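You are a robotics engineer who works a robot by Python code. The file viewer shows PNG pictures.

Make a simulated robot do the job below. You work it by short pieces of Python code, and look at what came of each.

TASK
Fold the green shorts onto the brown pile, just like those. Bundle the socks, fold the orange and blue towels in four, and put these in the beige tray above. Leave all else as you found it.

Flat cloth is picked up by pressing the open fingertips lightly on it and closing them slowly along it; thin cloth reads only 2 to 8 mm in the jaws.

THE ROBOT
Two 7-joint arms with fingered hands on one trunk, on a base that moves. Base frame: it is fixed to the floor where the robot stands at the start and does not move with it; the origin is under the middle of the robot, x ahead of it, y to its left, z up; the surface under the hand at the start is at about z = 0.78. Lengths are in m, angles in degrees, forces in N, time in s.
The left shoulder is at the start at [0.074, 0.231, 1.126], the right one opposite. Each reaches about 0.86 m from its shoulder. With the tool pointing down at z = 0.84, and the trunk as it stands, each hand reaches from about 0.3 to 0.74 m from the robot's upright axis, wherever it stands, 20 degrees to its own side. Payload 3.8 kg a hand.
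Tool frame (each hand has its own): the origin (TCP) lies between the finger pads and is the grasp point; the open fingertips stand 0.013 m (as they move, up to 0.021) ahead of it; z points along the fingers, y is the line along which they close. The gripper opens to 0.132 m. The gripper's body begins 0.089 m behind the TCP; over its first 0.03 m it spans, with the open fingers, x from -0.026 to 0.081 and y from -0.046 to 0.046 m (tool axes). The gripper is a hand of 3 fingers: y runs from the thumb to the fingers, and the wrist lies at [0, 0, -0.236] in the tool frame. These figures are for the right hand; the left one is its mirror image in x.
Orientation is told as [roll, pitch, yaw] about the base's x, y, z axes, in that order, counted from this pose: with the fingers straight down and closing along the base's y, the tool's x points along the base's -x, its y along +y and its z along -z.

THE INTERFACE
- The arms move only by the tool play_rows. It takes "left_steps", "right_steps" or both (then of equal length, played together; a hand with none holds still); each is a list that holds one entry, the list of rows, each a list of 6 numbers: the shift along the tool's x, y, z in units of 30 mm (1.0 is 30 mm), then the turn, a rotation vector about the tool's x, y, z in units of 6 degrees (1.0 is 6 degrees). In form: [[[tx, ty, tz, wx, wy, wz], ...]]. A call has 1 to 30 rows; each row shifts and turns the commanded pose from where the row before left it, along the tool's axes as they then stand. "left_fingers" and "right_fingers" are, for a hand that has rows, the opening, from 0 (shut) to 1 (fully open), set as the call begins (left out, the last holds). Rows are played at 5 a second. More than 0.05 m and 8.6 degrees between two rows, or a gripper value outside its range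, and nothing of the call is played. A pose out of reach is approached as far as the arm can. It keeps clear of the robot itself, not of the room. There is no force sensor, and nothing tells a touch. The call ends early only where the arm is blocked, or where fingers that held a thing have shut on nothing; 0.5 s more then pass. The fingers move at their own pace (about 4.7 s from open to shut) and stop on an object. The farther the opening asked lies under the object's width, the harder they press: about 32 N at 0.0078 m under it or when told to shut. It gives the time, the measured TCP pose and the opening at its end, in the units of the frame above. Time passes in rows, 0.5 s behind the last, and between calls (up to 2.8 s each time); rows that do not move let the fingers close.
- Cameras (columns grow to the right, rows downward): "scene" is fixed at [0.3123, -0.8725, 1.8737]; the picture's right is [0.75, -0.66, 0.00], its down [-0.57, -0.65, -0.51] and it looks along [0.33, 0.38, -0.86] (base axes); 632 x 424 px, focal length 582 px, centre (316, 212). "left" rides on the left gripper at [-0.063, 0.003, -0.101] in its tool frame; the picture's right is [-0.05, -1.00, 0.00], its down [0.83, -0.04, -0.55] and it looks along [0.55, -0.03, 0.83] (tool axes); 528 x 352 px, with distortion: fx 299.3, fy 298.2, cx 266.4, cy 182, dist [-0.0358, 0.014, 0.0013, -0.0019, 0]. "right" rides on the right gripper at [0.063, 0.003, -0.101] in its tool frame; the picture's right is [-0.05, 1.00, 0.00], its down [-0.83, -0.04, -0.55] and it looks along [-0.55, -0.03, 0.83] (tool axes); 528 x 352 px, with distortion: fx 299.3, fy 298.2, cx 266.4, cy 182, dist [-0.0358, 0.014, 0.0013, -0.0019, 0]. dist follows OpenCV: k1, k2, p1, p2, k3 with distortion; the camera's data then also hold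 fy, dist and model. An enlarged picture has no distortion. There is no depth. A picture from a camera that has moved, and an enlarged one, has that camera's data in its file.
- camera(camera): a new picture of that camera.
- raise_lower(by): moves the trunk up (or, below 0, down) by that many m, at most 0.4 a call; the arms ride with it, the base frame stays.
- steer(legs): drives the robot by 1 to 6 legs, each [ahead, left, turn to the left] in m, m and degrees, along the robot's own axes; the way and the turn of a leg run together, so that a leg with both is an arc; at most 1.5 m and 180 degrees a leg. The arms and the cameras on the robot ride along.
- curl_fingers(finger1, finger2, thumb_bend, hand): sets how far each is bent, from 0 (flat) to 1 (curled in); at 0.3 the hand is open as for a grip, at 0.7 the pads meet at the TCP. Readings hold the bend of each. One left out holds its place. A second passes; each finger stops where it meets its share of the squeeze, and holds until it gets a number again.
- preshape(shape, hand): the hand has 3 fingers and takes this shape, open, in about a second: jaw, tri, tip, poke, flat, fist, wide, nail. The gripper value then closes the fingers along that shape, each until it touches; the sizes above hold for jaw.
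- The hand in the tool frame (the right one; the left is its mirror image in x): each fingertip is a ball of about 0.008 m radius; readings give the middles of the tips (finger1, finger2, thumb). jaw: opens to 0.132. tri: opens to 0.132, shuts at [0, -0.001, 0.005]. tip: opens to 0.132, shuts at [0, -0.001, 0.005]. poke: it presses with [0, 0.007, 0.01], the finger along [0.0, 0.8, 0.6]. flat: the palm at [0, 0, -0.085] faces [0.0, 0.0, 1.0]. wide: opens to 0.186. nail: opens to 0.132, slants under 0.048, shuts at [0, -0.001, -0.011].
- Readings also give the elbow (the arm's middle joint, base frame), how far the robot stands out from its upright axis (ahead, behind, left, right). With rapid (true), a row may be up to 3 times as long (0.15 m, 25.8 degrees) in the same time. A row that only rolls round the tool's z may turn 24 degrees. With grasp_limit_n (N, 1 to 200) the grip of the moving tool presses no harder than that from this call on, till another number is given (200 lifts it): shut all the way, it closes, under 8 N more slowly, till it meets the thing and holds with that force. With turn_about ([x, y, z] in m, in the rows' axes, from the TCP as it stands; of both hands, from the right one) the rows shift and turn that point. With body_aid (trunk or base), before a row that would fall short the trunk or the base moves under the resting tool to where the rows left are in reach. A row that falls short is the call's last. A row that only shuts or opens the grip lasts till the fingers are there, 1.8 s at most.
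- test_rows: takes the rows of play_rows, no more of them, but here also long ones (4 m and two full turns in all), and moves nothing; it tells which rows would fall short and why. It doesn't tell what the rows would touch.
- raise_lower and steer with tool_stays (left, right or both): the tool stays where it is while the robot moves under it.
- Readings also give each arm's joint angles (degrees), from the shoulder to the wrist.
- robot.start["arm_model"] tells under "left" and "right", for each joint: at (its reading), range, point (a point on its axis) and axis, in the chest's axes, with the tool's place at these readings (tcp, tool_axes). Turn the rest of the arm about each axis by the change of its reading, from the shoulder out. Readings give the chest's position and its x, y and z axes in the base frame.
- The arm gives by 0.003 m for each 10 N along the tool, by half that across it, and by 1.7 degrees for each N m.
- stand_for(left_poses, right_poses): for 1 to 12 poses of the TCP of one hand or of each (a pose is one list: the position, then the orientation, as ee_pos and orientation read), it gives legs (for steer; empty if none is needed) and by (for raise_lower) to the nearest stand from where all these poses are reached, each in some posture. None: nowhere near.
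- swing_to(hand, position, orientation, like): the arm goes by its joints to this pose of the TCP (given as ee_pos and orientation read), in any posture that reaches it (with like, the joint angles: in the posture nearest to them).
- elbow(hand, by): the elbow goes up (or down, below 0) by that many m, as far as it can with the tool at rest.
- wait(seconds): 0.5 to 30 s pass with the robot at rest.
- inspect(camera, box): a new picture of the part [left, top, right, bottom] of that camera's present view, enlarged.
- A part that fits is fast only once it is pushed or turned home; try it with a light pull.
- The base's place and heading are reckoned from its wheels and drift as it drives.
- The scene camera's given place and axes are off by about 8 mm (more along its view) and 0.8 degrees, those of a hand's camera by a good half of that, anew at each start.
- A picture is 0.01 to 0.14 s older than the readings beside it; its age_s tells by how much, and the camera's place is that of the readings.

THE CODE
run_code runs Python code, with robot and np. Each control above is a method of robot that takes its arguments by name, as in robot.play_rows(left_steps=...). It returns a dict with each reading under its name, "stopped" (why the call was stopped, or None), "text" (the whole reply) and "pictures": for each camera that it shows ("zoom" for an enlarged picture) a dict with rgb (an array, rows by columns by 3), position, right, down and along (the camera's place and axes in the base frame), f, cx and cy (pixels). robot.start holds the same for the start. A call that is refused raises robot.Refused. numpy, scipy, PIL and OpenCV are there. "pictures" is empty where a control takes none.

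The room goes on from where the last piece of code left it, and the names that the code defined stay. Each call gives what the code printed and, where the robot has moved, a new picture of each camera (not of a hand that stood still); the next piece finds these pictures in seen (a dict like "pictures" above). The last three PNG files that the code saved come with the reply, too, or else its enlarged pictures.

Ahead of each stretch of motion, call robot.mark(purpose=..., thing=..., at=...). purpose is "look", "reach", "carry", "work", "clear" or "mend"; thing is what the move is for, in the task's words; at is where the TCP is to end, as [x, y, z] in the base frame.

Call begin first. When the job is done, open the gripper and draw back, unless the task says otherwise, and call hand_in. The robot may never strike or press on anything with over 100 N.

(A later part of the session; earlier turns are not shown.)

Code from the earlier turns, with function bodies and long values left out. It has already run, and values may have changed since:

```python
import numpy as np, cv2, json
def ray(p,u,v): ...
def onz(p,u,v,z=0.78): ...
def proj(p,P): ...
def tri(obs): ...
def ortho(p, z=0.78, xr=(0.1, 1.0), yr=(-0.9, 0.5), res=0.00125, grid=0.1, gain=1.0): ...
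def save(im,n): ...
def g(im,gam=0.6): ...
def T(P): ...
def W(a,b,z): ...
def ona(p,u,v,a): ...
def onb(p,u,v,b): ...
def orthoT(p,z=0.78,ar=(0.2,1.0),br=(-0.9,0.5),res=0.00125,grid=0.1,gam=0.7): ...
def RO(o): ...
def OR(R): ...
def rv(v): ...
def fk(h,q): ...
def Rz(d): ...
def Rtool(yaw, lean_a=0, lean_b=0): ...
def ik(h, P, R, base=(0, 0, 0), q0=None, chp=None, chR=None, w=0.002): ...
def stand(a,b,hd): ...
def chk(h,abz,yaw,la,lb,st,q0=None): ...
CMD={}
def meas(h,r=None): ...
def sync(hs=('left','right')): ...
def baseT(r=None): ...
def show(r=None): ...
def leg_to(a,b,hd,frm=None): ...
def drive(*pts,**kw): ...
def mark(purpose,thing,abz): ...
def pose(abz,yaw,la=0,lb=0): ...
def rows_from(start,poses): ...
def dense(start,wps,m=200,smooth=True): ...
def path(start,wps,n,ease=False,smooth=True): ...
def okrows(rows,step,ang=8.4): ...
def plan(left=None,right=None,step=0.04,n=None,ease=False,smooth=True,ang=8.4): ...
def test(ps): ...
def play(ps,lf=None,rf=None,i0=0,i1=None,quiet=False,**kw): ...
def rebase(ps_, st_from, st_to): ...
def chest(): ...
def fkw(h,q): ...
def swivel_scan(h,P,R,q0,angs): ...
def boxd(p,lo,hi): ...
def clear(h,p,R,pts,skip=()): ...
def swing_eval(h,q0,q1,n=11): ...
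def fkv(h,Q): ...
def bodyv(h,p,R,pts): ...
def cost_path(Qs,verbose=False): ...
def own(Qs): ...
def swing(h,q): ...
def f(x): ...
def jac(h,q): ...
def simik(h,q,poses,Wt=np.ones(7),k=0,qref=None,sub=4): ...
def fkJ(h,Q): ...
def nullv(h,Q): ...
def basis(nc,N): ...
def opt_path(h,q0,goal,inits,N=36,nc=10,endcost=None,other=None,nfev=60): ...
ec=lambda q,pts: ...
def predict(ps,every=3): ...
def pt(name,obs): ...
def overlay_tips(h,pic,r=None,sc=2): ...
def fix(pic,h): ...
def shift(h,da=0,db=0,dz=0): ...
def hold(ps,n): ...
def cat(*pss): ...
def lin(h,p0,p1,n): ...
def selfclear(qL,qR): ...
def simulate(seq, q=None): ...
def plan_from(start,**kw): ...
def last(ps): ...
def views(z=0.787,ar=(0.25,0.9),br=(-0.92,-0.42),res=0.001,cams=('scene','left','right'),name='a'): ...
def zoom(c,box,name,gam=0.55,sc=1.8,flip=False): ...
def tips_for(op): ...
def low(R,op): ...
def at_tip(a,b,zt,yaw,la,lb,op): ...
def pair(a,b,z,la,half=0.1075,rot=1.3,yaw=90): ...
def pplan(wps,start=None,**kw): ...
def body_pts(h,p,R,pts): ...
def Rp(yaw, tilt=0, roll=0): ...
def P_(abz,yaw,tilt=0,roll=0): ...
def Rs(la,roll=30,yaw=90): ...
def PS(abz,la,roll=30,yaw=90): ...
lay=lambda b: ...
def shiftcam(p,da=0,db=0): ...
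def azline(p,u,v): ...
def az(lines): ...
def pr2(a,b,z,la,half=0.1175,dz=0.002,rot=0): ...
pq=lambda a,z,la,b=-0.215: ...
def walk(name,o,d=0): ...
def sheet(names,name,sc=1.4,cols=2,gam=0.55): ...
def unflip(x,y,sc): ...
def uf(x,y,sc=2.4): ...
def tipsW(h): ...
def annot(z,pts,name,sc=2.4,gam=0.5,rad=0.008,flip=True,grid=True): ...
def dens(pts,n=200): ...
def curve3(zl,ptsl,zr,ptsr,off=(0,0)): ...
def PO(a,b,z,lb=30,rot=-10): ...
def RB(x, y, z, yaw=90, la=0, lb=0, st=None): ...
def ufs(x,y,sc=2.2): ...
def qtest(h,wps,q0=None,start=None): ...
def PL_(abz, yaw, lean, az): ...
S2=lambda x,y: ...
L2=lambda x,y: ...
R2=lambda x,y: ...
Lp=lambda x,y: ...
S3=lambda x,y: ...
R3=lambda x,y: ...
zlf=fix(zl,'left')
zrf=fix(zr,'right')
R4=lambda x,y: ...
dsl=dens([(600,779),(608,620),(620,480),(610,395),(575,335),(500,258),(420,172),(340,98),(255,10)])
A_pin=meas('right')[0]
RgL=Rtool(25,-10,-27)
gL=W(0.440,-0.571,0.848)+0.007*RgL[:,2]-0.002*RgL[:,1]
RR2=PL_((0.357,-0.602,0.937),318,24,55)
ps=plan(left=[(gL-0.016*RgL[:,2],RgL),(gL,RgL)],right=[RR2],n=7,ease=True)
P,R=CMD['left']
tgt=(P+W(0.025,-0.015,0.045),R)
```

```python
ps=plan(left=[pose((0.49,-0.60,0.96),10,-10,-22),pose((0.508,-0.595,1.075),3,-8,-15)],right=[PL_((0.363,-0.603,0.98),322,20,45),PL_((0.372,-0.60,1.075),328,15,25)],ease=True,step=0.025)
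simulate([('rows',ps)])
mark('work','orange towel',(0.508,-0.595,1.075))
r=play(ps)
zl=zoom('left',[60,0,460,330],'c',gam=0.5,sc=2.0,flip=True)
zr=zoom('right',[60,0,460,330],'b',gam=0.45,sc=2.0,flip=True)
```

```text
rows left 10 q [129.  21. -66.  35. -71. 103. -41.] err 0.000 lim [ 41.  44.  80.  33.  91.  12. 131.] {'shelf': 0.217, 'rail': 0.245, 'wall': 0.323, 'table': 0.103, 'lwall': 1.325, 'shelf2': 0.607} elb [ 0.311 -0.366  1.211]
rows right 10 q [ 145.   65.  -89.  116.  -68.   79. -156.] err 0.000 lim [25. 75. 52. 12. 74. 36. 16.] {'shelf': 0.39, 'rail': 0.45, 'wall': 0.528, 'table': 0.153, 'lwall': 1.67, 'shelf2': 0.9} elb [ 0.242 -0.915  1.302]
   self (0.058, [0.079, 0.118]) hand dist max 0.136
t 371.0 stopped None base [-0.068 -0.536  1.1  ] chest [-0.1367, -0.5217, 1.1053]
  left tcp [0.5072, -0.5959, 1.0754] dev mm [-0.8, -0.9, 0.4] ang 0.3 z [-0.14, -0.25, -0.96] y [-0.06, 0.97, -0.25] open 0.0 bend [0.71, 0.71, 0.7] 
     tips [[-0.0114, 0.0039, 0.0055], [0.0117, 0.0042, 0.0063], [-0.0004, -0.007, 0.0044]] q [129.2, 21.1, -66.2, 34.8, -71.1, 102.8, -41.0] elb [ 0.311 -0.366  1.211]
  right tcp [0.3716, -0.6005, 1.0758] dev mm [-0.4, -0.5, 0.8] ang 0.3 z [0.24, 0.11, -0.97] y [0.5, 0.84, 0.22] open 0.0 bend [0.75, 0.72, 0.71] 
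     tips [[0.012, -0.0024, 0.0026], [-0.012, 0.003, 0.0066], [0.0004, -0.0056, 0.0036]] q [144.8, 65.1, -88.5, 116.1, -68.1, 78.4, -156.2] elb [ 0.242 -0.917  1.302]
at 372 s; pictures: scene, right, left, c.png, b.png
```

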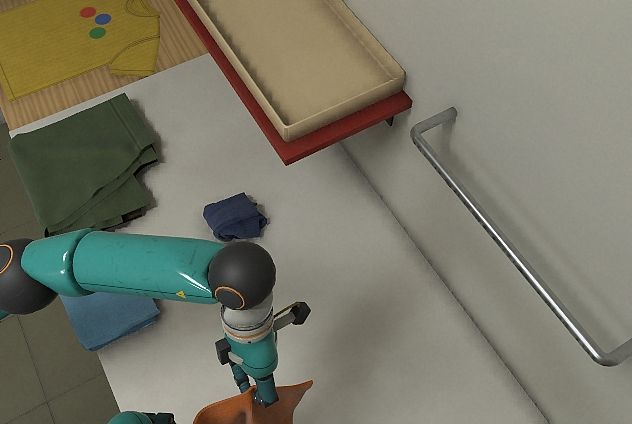

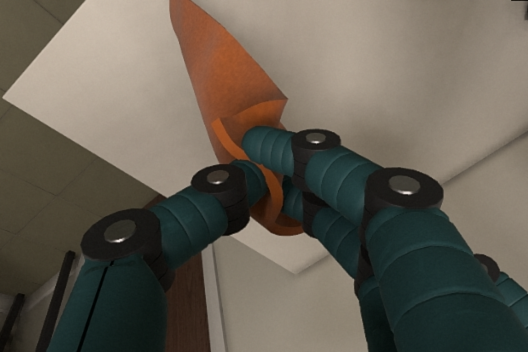

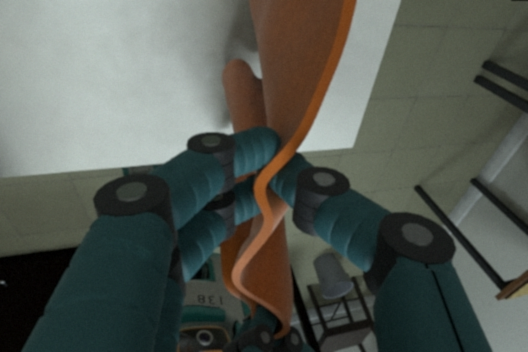

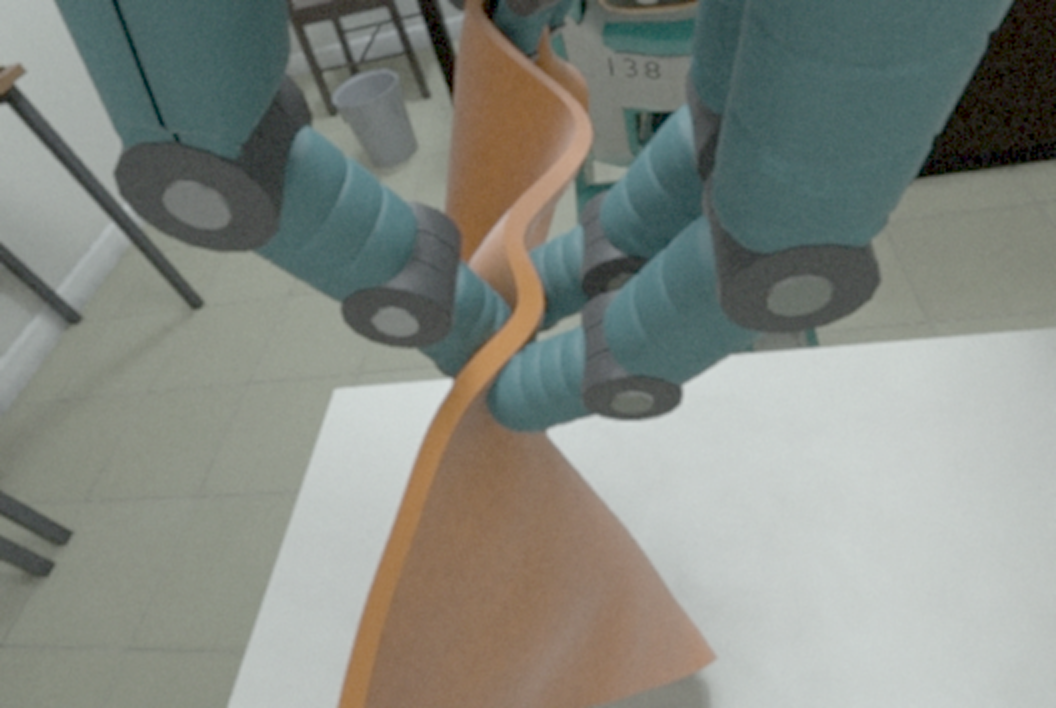

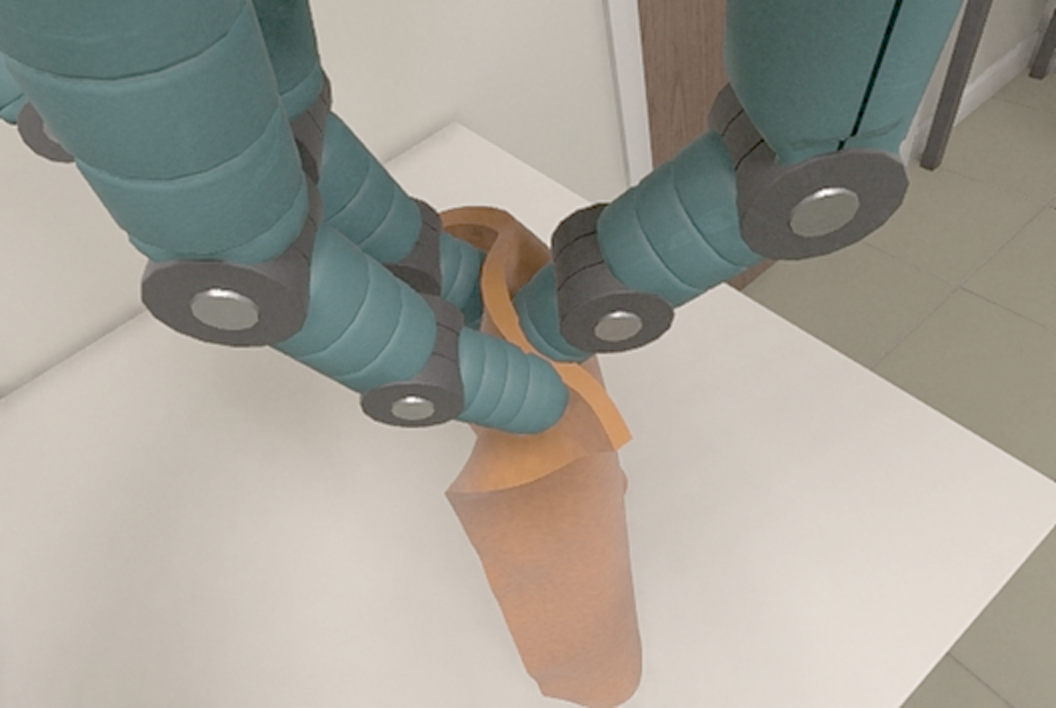

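```python
zl=zoom('left',[60,0,460,352],'c',gam=0.5,sc=2.2,flip=True)
zr=zoom('right',[60,0,460,330],'b',gam=0.45,sc=2.0,flip=True)
zs=zoom('scene',[170,340,340,424],'a',gam=0.6,sc=1.8)
```

```text
at 375 s; pictures: c.png, b.png, a.png
```

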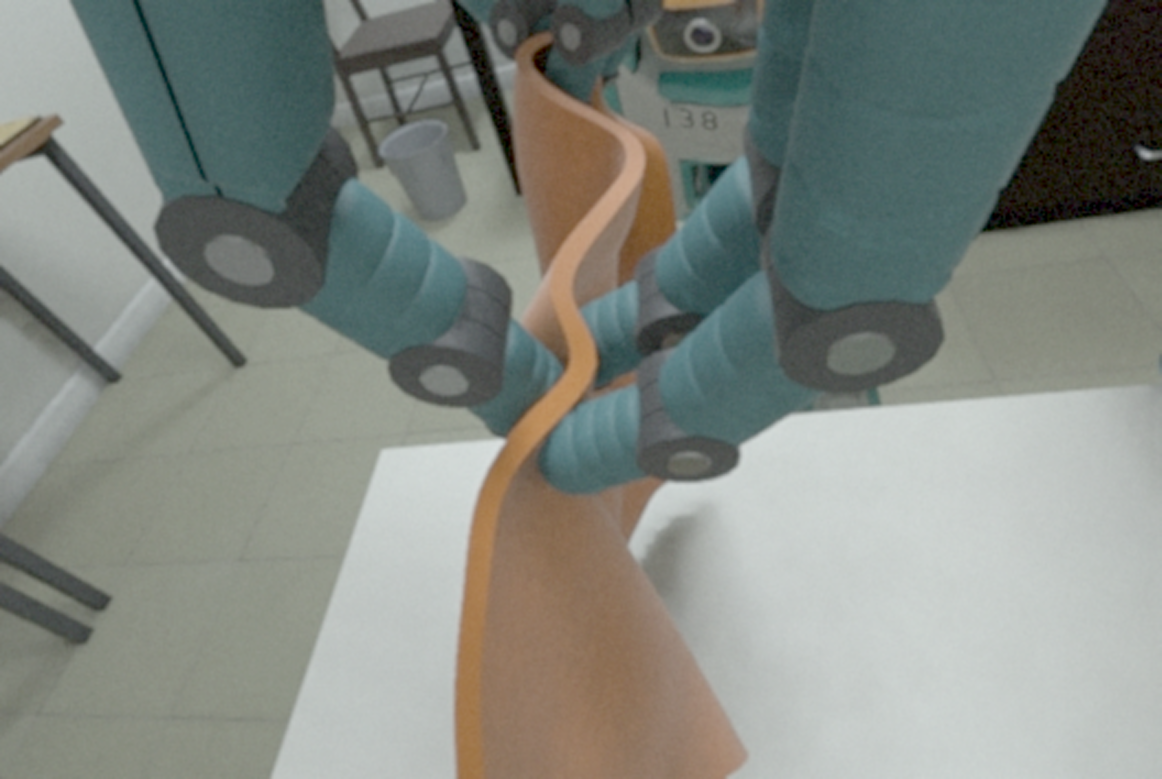

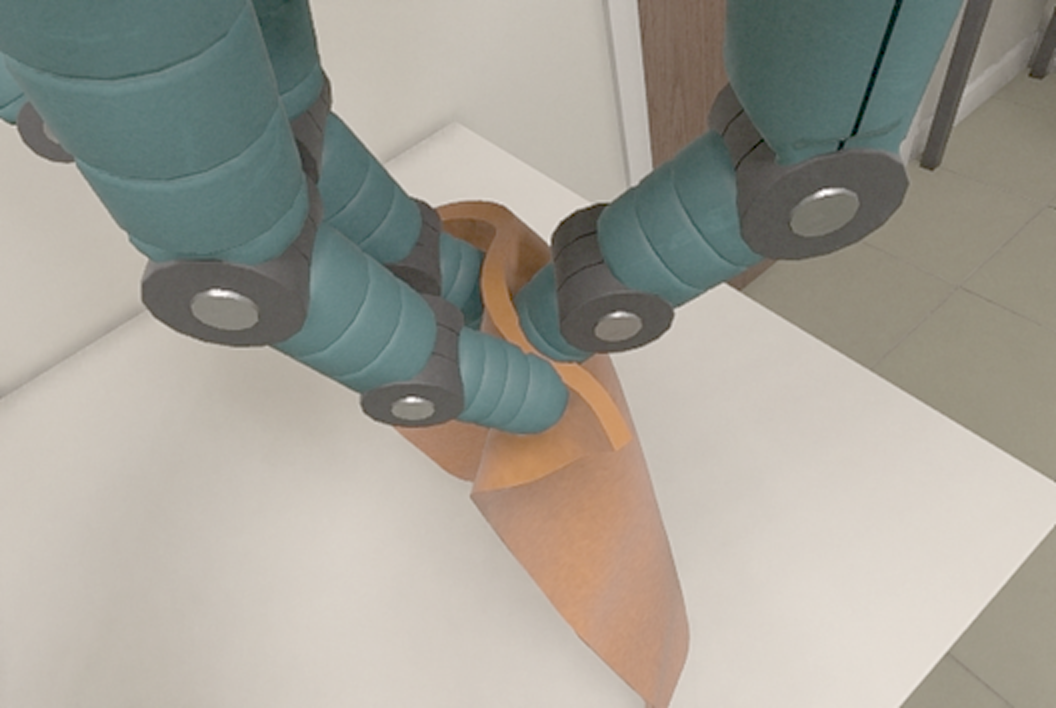

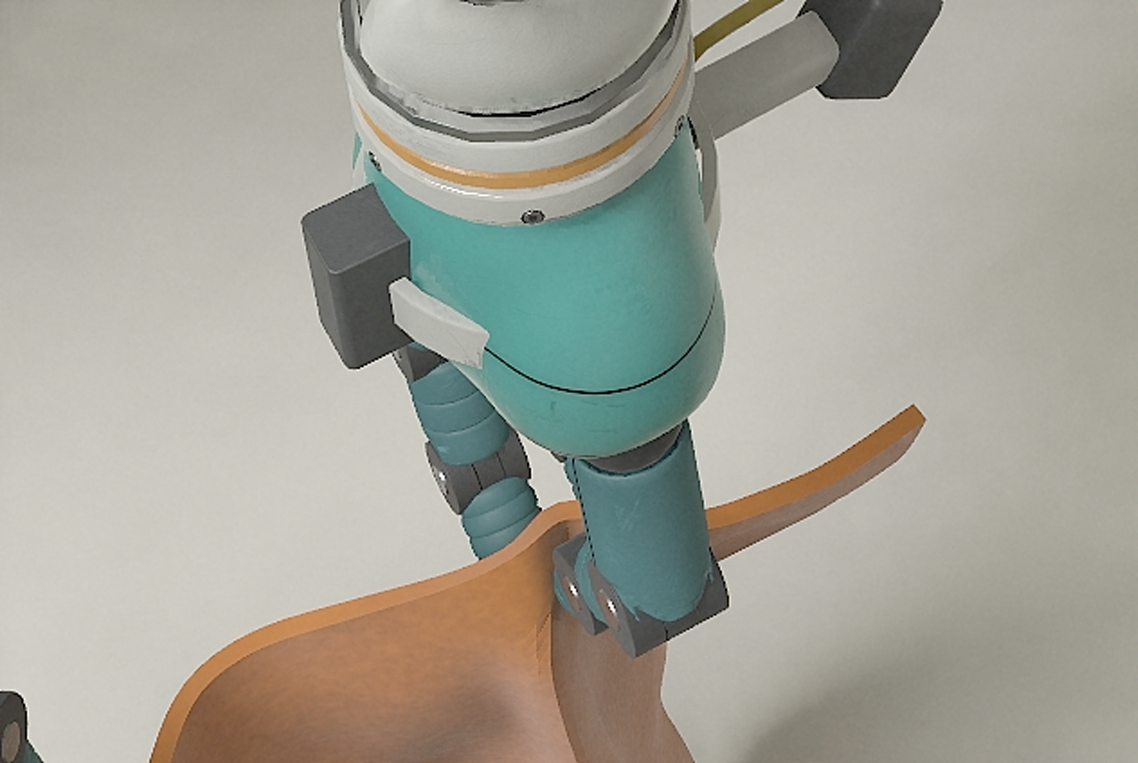

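```python
def duo(b,z,lean,aR=0.365,sp=0.153,yR=345,laR=8,laL=-3):
    # both hands on the top edge (along a); lean>0: fingers point toward +b
    return dict(left=pose((aR+sp,b,z),0,laL,lean),right=pose((aR,b,z),yR,laR,lean+6))
def dplan(ws,start=None,**kw): return plan_from(start or {},left=[w['left'] for w in ws],right=[w['right'] for w in ws],**kw)
pA=dplan([duo(-0.43,1.10,-8)],ease=True,step=0.02)
pB=dplan([duo(-0.47,1.06,-5),duo(-0.53,1.02,0),duo(-0.61,0.94,0)],start=last(pA),step=0.02)
pC=dplan([duo(-0.60,0.915,-5),duo(-0.53,0.88,-20),duo(-0.47,0.82,-35)],start=last(pB),step=0.02)
simulate([('rows',pA),('rows',pB),('rows',pC)])
```

```text
rows left 12 q [126.  44. -67.  57. -74. 108. -46.] err 0.000 lim [ 41.  46.  80.  35.  90.   7. 126.] {'shelf': 0.135, 'rail': 0.244, 'wall': 0.322, 'table': 0.283, 'lwall': 1.303, 'shelf2': 0.601} elb [ 0.305 -0.235  1.223]
rows right 12 q [ 149.   28.  -86.   79.  -62.   92. -172.] err 0.000 lim [21. 51. 59. 29. 96. 23.  0.] {'shelf': 0.317, 'rail': 0.45, 'wall': 0.528, 'table': 0.283, 'lwall': 1.488, 'shelf2': 0.735} elb [ 0.271 -0.714  1.313]
   self (0.033, [0.082, 0.084]) hand dist max 0.153
rows left 13 q [122.  11. -76.  35. -82.  96. -41.] err 0.000 lim [ 45.  34.  71.  33.  82.   9. 128.] {'shelf': 0.143, 'rail': 0.244, 'wall': 0.322, 'table': 0.147, 'lwall': 1.309, 'shelf2': 0.605} elb [ 0.311 -0.408  1.153]
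rows right 13 q [ 130.   63.  -94.  123.  -81.   68. -168.] err 0.000 lim [23. 54. 53. 21. 83. 26.  1.] {'shelf': 0.321, 'rail': 0.454, 'wall': 0.532, 'table': 0.147, 'lwall': 1.501, 'shelf2': 0.747} elb [ 0.276 -0.92   1.242]
   self (0.038, [0.06, 0.092]) hand dist max 0.153
rows left 11 q [ 88.  48. -61.  73. -73.  68. -56.] err 0.000 lim [ 51.  39.  72.  41.  82.  23. 116.] {'shelf': 0.144, 'rail': 0.244, 'wall': 0.322, 'table': 0.027, 'lwall': 1.229, 'shelf2': 0.555} elb [ 0.288 -0.161  1.034]
rows right 11 q [ 128.    6. -105.   74.  -78.   91. -166.] err 0.000 lim [38. 29. 42. 22. 80. 24.  6.] {'shelf': 0.335, 'rail': 0.454, 'wall': 0.532, 'table': 0.027, 'lwall': 1.435, 'shelf2': 0.703} elb [ 0.302 -0.623  1.157]
   self (0.029, [0.073, 0.044]) hand dist max 0.153
at 375 s; pictures: none, as the robot has not moved
```

```python
def duo(b,z,lean,aR=0.36,sp=0.153,yR=330,laR=12,laL=-6,dR=8):
    return dict(left=pose((aR+sp,b,z),0,laL,lean),right=pose((aR,b,z),yR,laR,lean+dR))
pA=dplan([duo(-0.47,1.095,-12,dR=15)],ease=True,step=0.018)
pB=dplan([duo(-0.51,1.055,-12,dR=15),duo(-0.57,1.015,-12,dR=15),duo(-0.65,0.935,-12,dR=15)],start=last(pA),step=0.02)
pC=dplan([duo(-0.64,0.912,-14,dR=15),duo(-0.57,0.875,-25,dR=12),duo(-0.51,0.815,-36,dR=10)],start=last(pB),step=0.02)
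simulate([('rows',pA),('rows',pB),('rows',pC)])
```

```text
rows left 10 q [126.  40. -65.  53. -71. 107. -44.] err 0.000 lim [ 41.  46.  81.  34.  93.   8. 128.] {'shelf': 0.158, 'rail': 0.243, 'wall': 0.321, 'table': 0.283, 'lwall': 1.326, 'shelf2': 0.617} elb [ 0.312 -0.258  1.217]
rows right 10 q [ 150.   40.  -87.   96.  -64.   83. -152.] err 0.000 lim [20. 63. 58. 29. 96. 32. 16.] {'shelf': 0.331, 'rail': 0.45, 'wall': 0.528, 'table': 0.283, 'lwall': 1.536, 'shelf2': 0.779} elb [ 0.267 -0.778  1.326]
   self (0.069, [0.082, 0.085]) hand dist max 0.153
rows left 13 q [120.  11. -71.  34. -78.  90. -43.] err 0.000 lim [ 45.  34.  76.  32.  86.  10. 129.] {'shelf': 0.167, 'rail': 0.243, 'wall': 0.321, 'table': 0.142, 'lwall': 1.33, 'shelf2': 0.619} elb [ 0.313 -0.405  1.14 ]
rows right 13 q [ 134.   68. -100.  130.  -86.   68. -151.] err 0.000 lim [22. 65. 47. 14. 78. 34. 20.] {'shelf': 0.336, 'rail': 0.461, 'wall': 0.539, 'table': 0.142, 'lwall': 1.549, 'shelf2': 0.79} elb [ 0.255 -0.943  1.253]
   self (0.073, [0.061, 0.088]) hand dist max 0.153
rows left 11 q [ 89.  42. -62.  68. -72.  69. -56.] err 0.000 lim [ 53.  37.  76.  37.  86.  28. 116.] {'shelf': 0.153, 'rail': 0.243, 'wall': 0.321, 'table': 0.022, 'lwall': 1.26, 'shelf2': 0.572} elb [ 0.3   -0.192  1.027]
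rows right 11 q [ 129.   14. -106.   91.  -84.   85. -142.] err 0.000 lim [37. 37. 41. 15. 74. 30. 24.] {'shelf': 0.365, 'rail': 0.462, 'wall': 0.539, 'table': 0.022, 'lwall': 1.487, 'shelf2': 0.759} elb [ 0.316 -0.665  1.177]
   self (0.062, [0.07, 0.065]) hand dist max 0.153
at 375 s; pictures: none, as the robot has not moved
```

```python
mark('carry','orange towel',(0.513,-0.47,1.095))
r=play(pA)
zs=zoom('scene',[110,260,330,424],'a',gam=0.6,sc=2.0)
zl=zoom('left',[60,0,460,352],'c',gam=0.5,sc=2.0,flip=True)
zr=zoom('right',[60,0,460,330],'b',gam=0.45,sc=2.0,flip=True)
```

```text
t 378.0 stopped None base [-0.068 -0.536  1.1  ] chest [-0.1366, -0.5219, 1.1054]
  left tcp [0.513, -0.471, 1.0948] dev mm [-0.0, -1.0, -0.2] ang 0.3 z [-0.1, -0.2, -0.97] y [-0.0, 0.98, -0.21] open 0.0 bend [0.71, 0.71, 0.7] 
     tips [[-0.0114, 0.0039, 0.0055], [0.0117, 0.0042, 0.0063], [-0.0004, -0.007, 0.0044]] q [125.6, 39.9, -65.3, 52.9, -71.5, 106.8, -44.0] elb [ 0.312 -0.258  1.217]
  right tcp [0.3598, -0.4705, 1.0959] dev mm [-0.2, -0.5, 0.9] ang 0.4 z [0.21, 0.06, -0.98] y [0.49, 0.86, 0.15] open 0.0 bend [0.75, 0.72, 0.71] 
     tips [[0.012, -0.0024, 0.0026], [-0.012, 0.003, 0.0066], [0.0004, -0.0056, 0.0036]] q [149.7, 40.1, -87.4, 96.0, -63.6, 82.5, -152.3] elb [ 0.267 -0.779  1.327]
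at 379 s; pictures: scene, right, left, a.png, c.png, b.png
```

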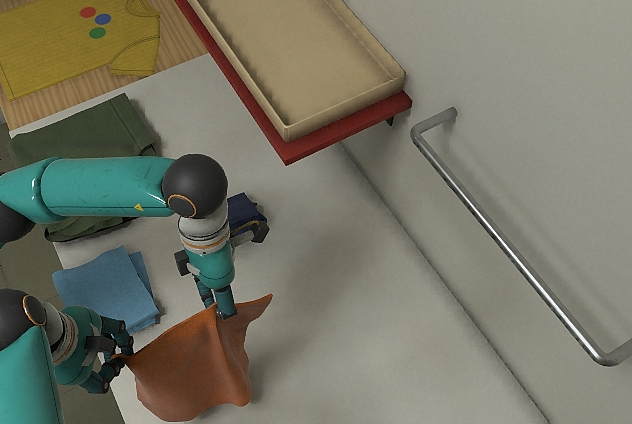

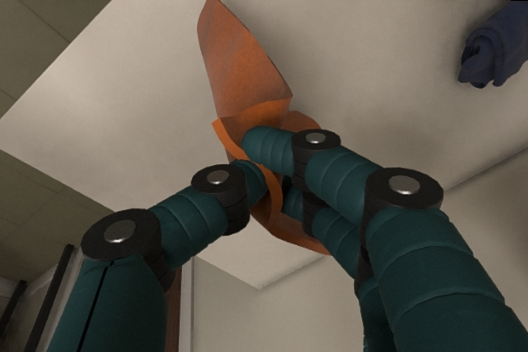

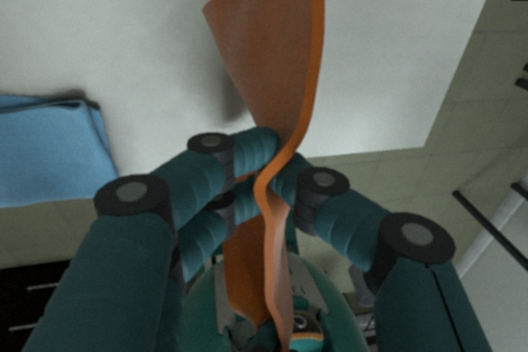

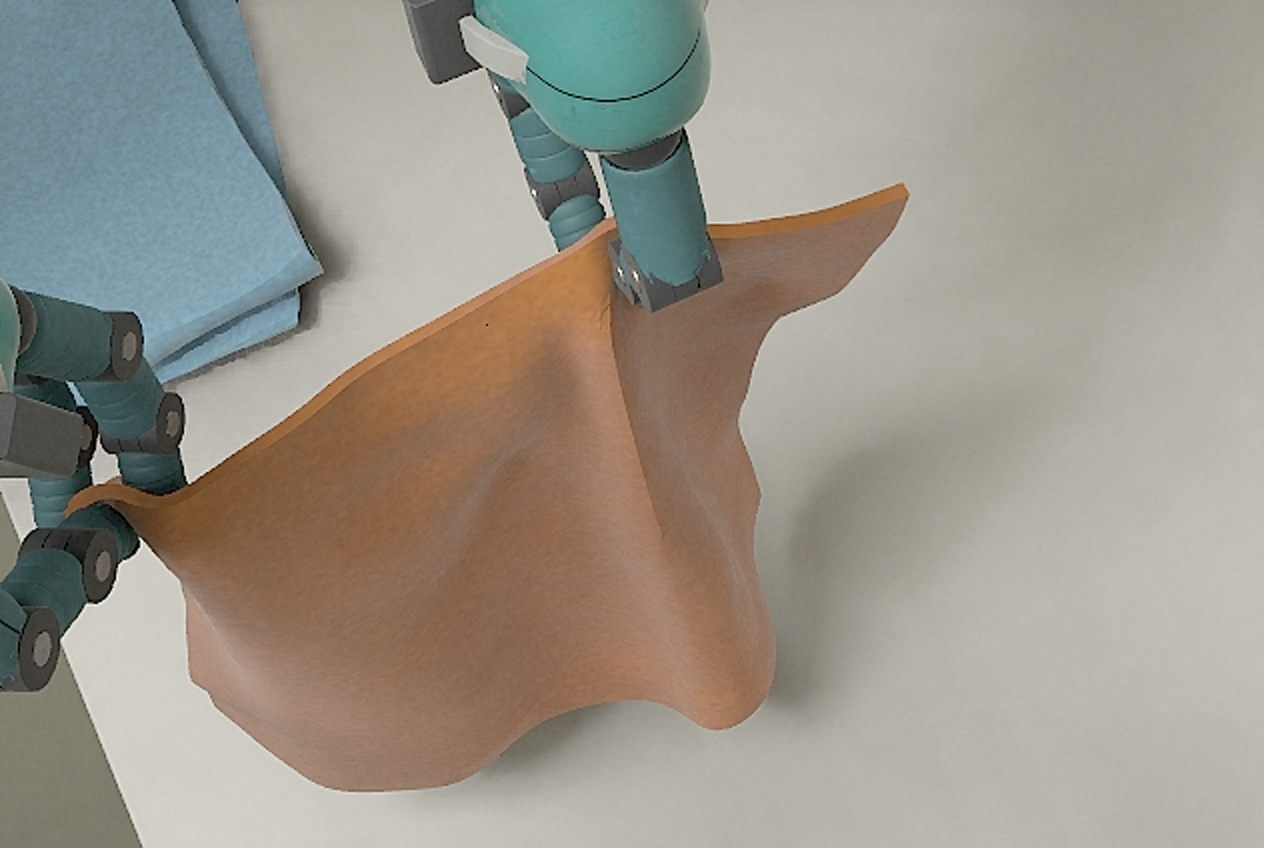

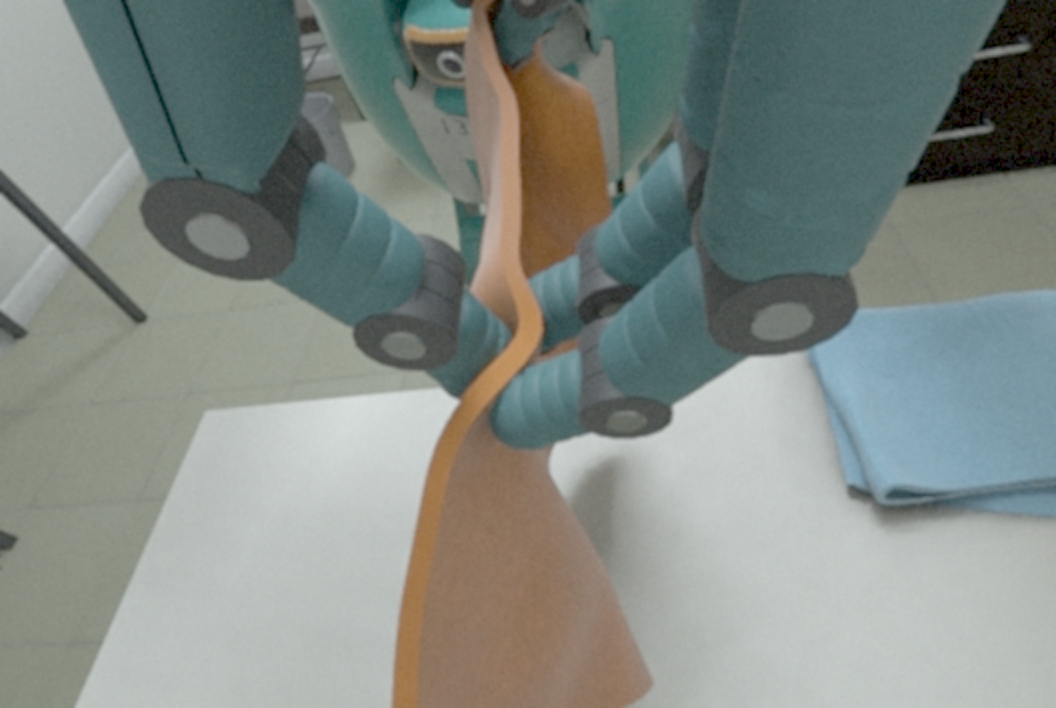

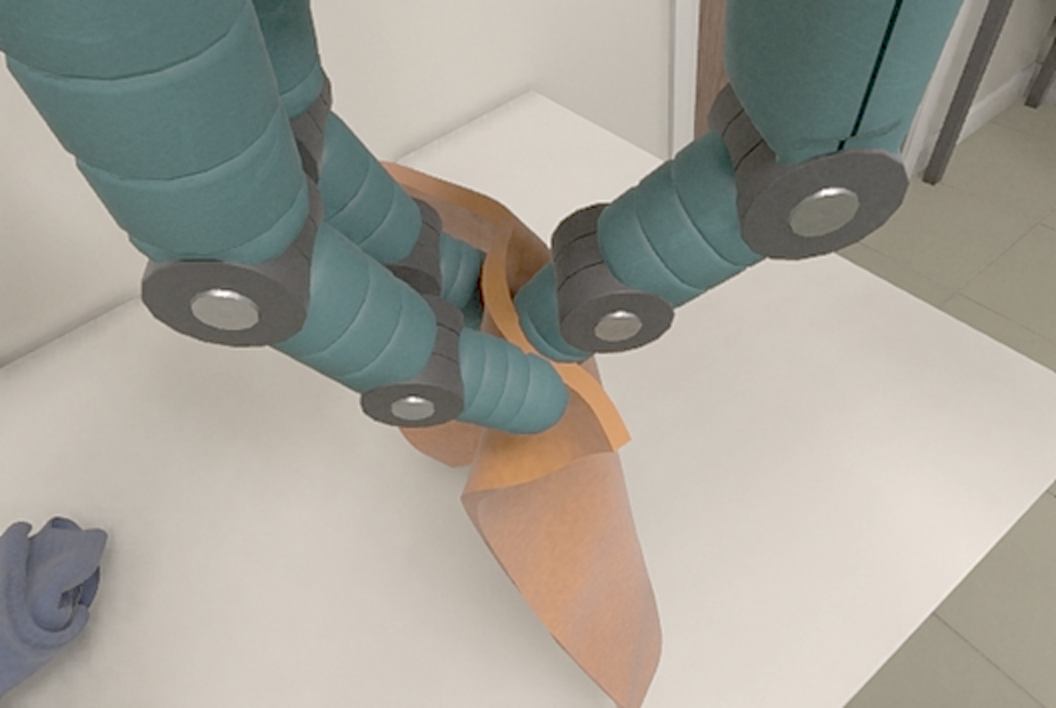

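```python
zlf=fix(zl,'left'); zrf=fix(zr,'right')
S4=lambda x,y:(zs,*ufs(x+17,y-2,2.0)); L4=lambda x,y:(zlf,*uf(x,y,2.0)); R5=lambda x,y:(zrf,*uf(x,y,2.0))
pt('C r-l',[R5(458,466),L4(653,685)])
pt('C s-l',[S4(760,495),L4(653,685)])
pt('kink near',[S4(192,682),R5(462,497)])
pt('D?',[S4(330,790),R5(660,650)])
print('B',T(onz(*S4(906,187),1.09)),T(onz(*S4(906,187),1.075)))
for z_ in(0.80,0.82): print(z_,[np.round(T(onz(*S4(*uv),z_)),3).tolist() for uv in[(215,707),(330,790),(460,780),(620,700),(720,730)]])
```

```text
C r-l [0.5217, -0.4618, 0.7996] [0.011 0.011]
C s-l [0.5234, -0.4529, 0.7913] [0.003 0.003]
kink near [0.3644, -0.4708, 1.0157] [0.023 0.023]
D? [0.3505, -0.4943, 0.8536] [0.008 0.008]
B [ 0.586 -0.492  1.09 ] [ 0.588 -0.486  1.075]
0.8 [[0.327, -0.428, 0.8], [0.351, -0.474, 0.8], [0.391, -0.494, 0.8], [0.45, -0.497, 0.8], [0.476, -0.524, 0.8]]
0.82 [[0.33, -0.435, 0.82], [0.353, -0.48, 0.82], [0.392, -0.499, 0.82], [0.45, -0.503, 0.82], [0.475, -0.529, 0.82]]
at 379 s; pictures: none, as the robot has not moved
```

```python
pB=dplan([duo(-0.51,1.068,-12,dR=15),duo(-0.57,1.025,-12,dR=15),duo(-0.642,0.953,-12,dR=15)],step=0.02,ease=True)
mark('work','orange towel',(0.513,-0.642,0.953))
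r=play(pB)
zs=zoom('scene',[110,290,330,424],'a',gam=0.6,sc=2.0)
zl=zoom('left',[0,0,400,300],'c',gam=0.5,sc=2.0,flip=True)
zr=zoom('right',[128,0,528,300],'b',gam=0.45,sc=2.0,flip=True)
```

```text
t 382.9 stopped None base [-0.068 -0.535  1.1  ] chest [-0.1368, -0.5216, 1.1064]
  left tcp [0.5126, -0.6422, 0.9529] dev mm [-0.4, -0.2, -0.1] ang 0.3 z [-0.11, -0.21, -0.97] y [-0.0, 0.98, -0.21] open 0.0 bend [0.71, 0.71, 0.7] 
     tips [[-0.0114, 0.0039, 0.0055], [0.0117, 0.0042, 0.0063], [-0.0004, -0.007, 0.0044]] q [120.6, 13.0, -70.1, 35.5, -77.4, 91.6, -42.3] elb [ 0.315 -0.396  1.15 ]
  right tcp [0.3598, -0.642, 0.9534] dev mm [-0.2, -0.0, 0.4] ang 0.4 z [0.2, 0.05, -0.98] y [0.49, 0.86, 0.15] open 0.0 bend [0.75, 0.72, 0.71] 
     tips [[0.012, -0.0024, 0.0026], [-0.012, 0.003, 0.0066], [0.0004, -0.0056, 0.0036]] q [135.5, 67.8, -98.4, 128.3, -82.6, 68.9, -151.9] elb [ 0.254 -0.938  1.263]
at 383 s; pictures: scene, right, left, a.png, c.png, b.png
```

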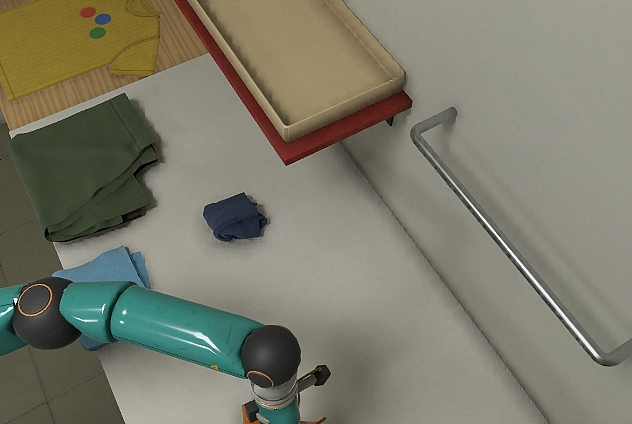

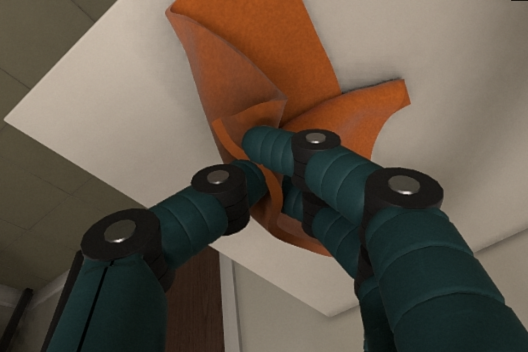

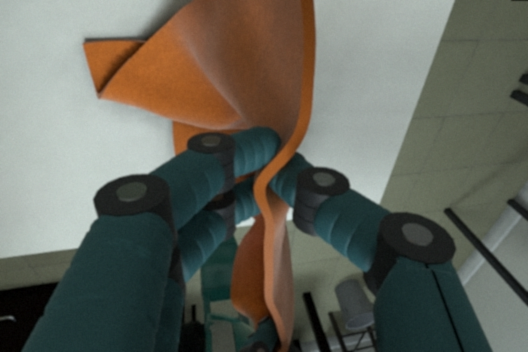

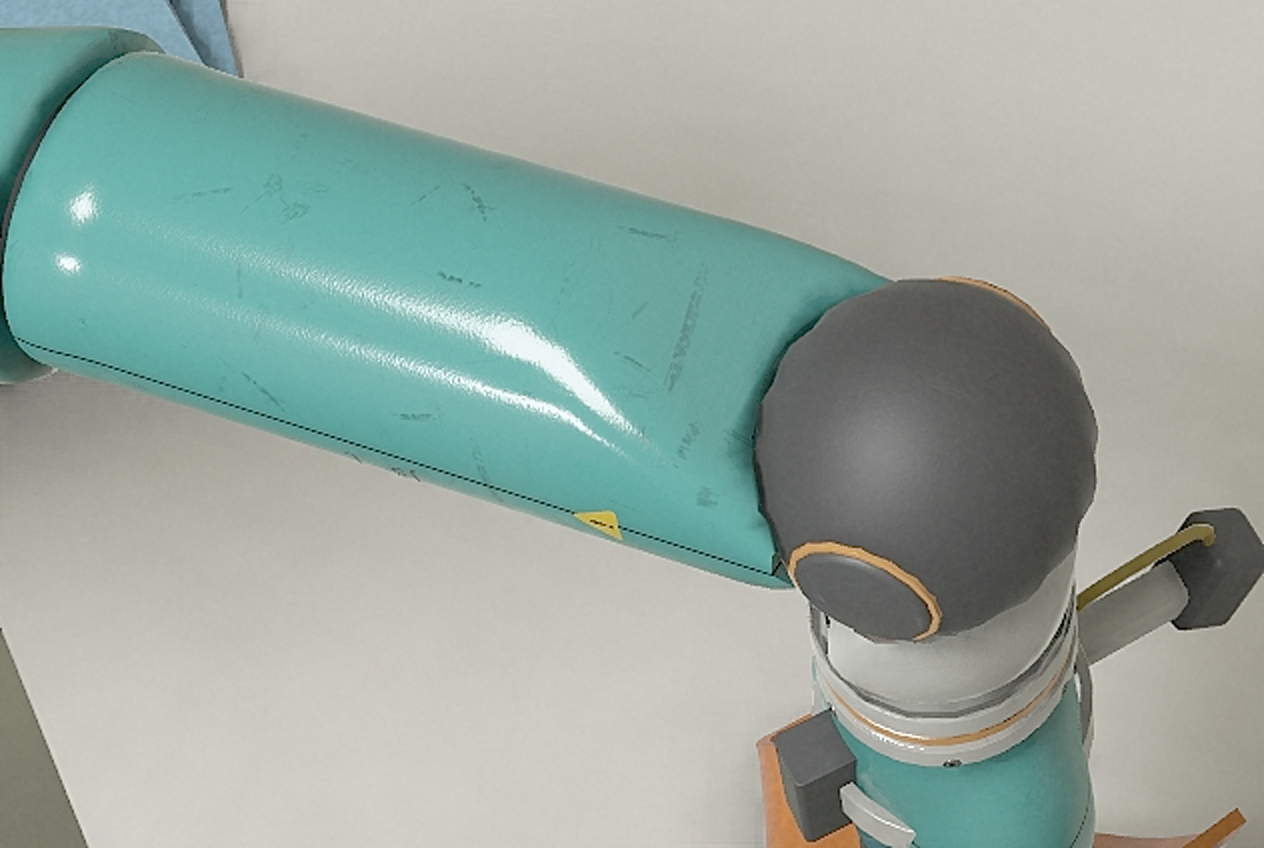

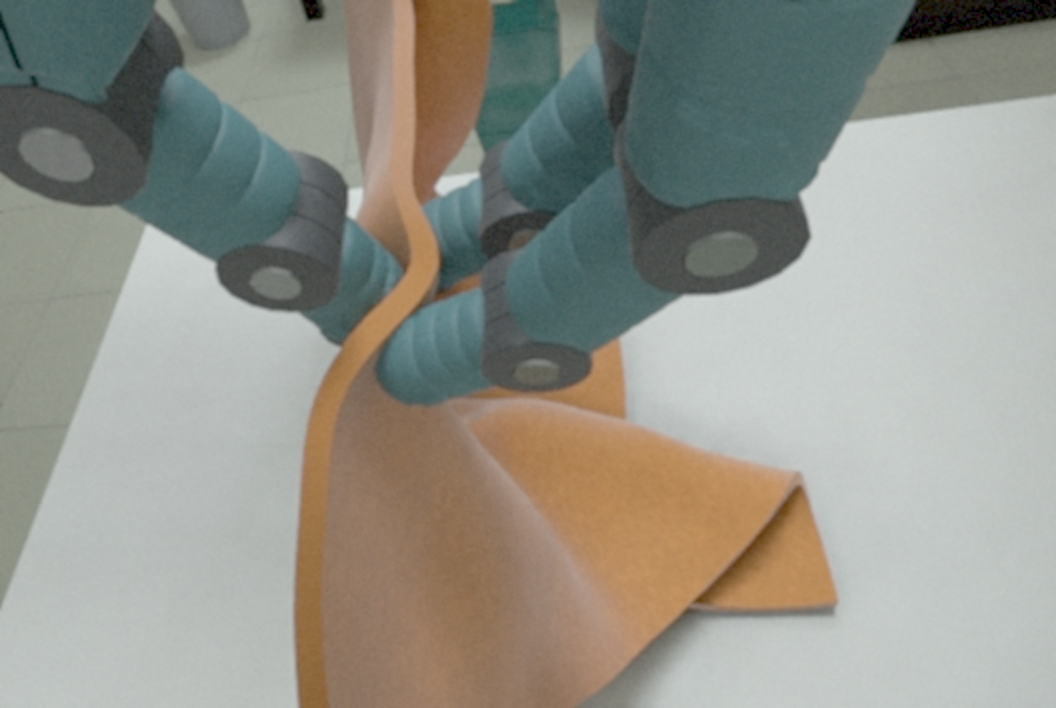

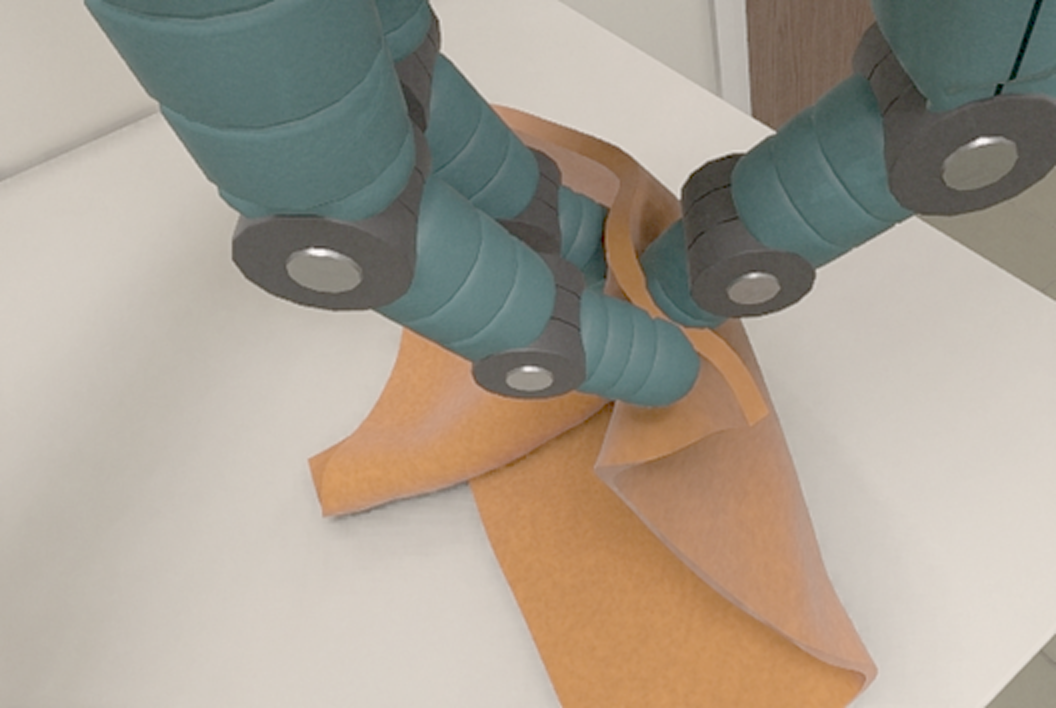

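```python
views(z=0.785,ar=(0.25,0.7),br=(-0.8,-0.4),res=0.0007,cams=('left','right'),name='a')
zl2=zoom('left',[60,0,300,160],'c',gam=0.5,sc=2.2,flip=True)
zr2=zoom('right',[250,30,450,190],'b',gam=0.45,sc=2.2,flip=True)
```

```text
at 383 s; pictures: a.png, c.png, b.png
```

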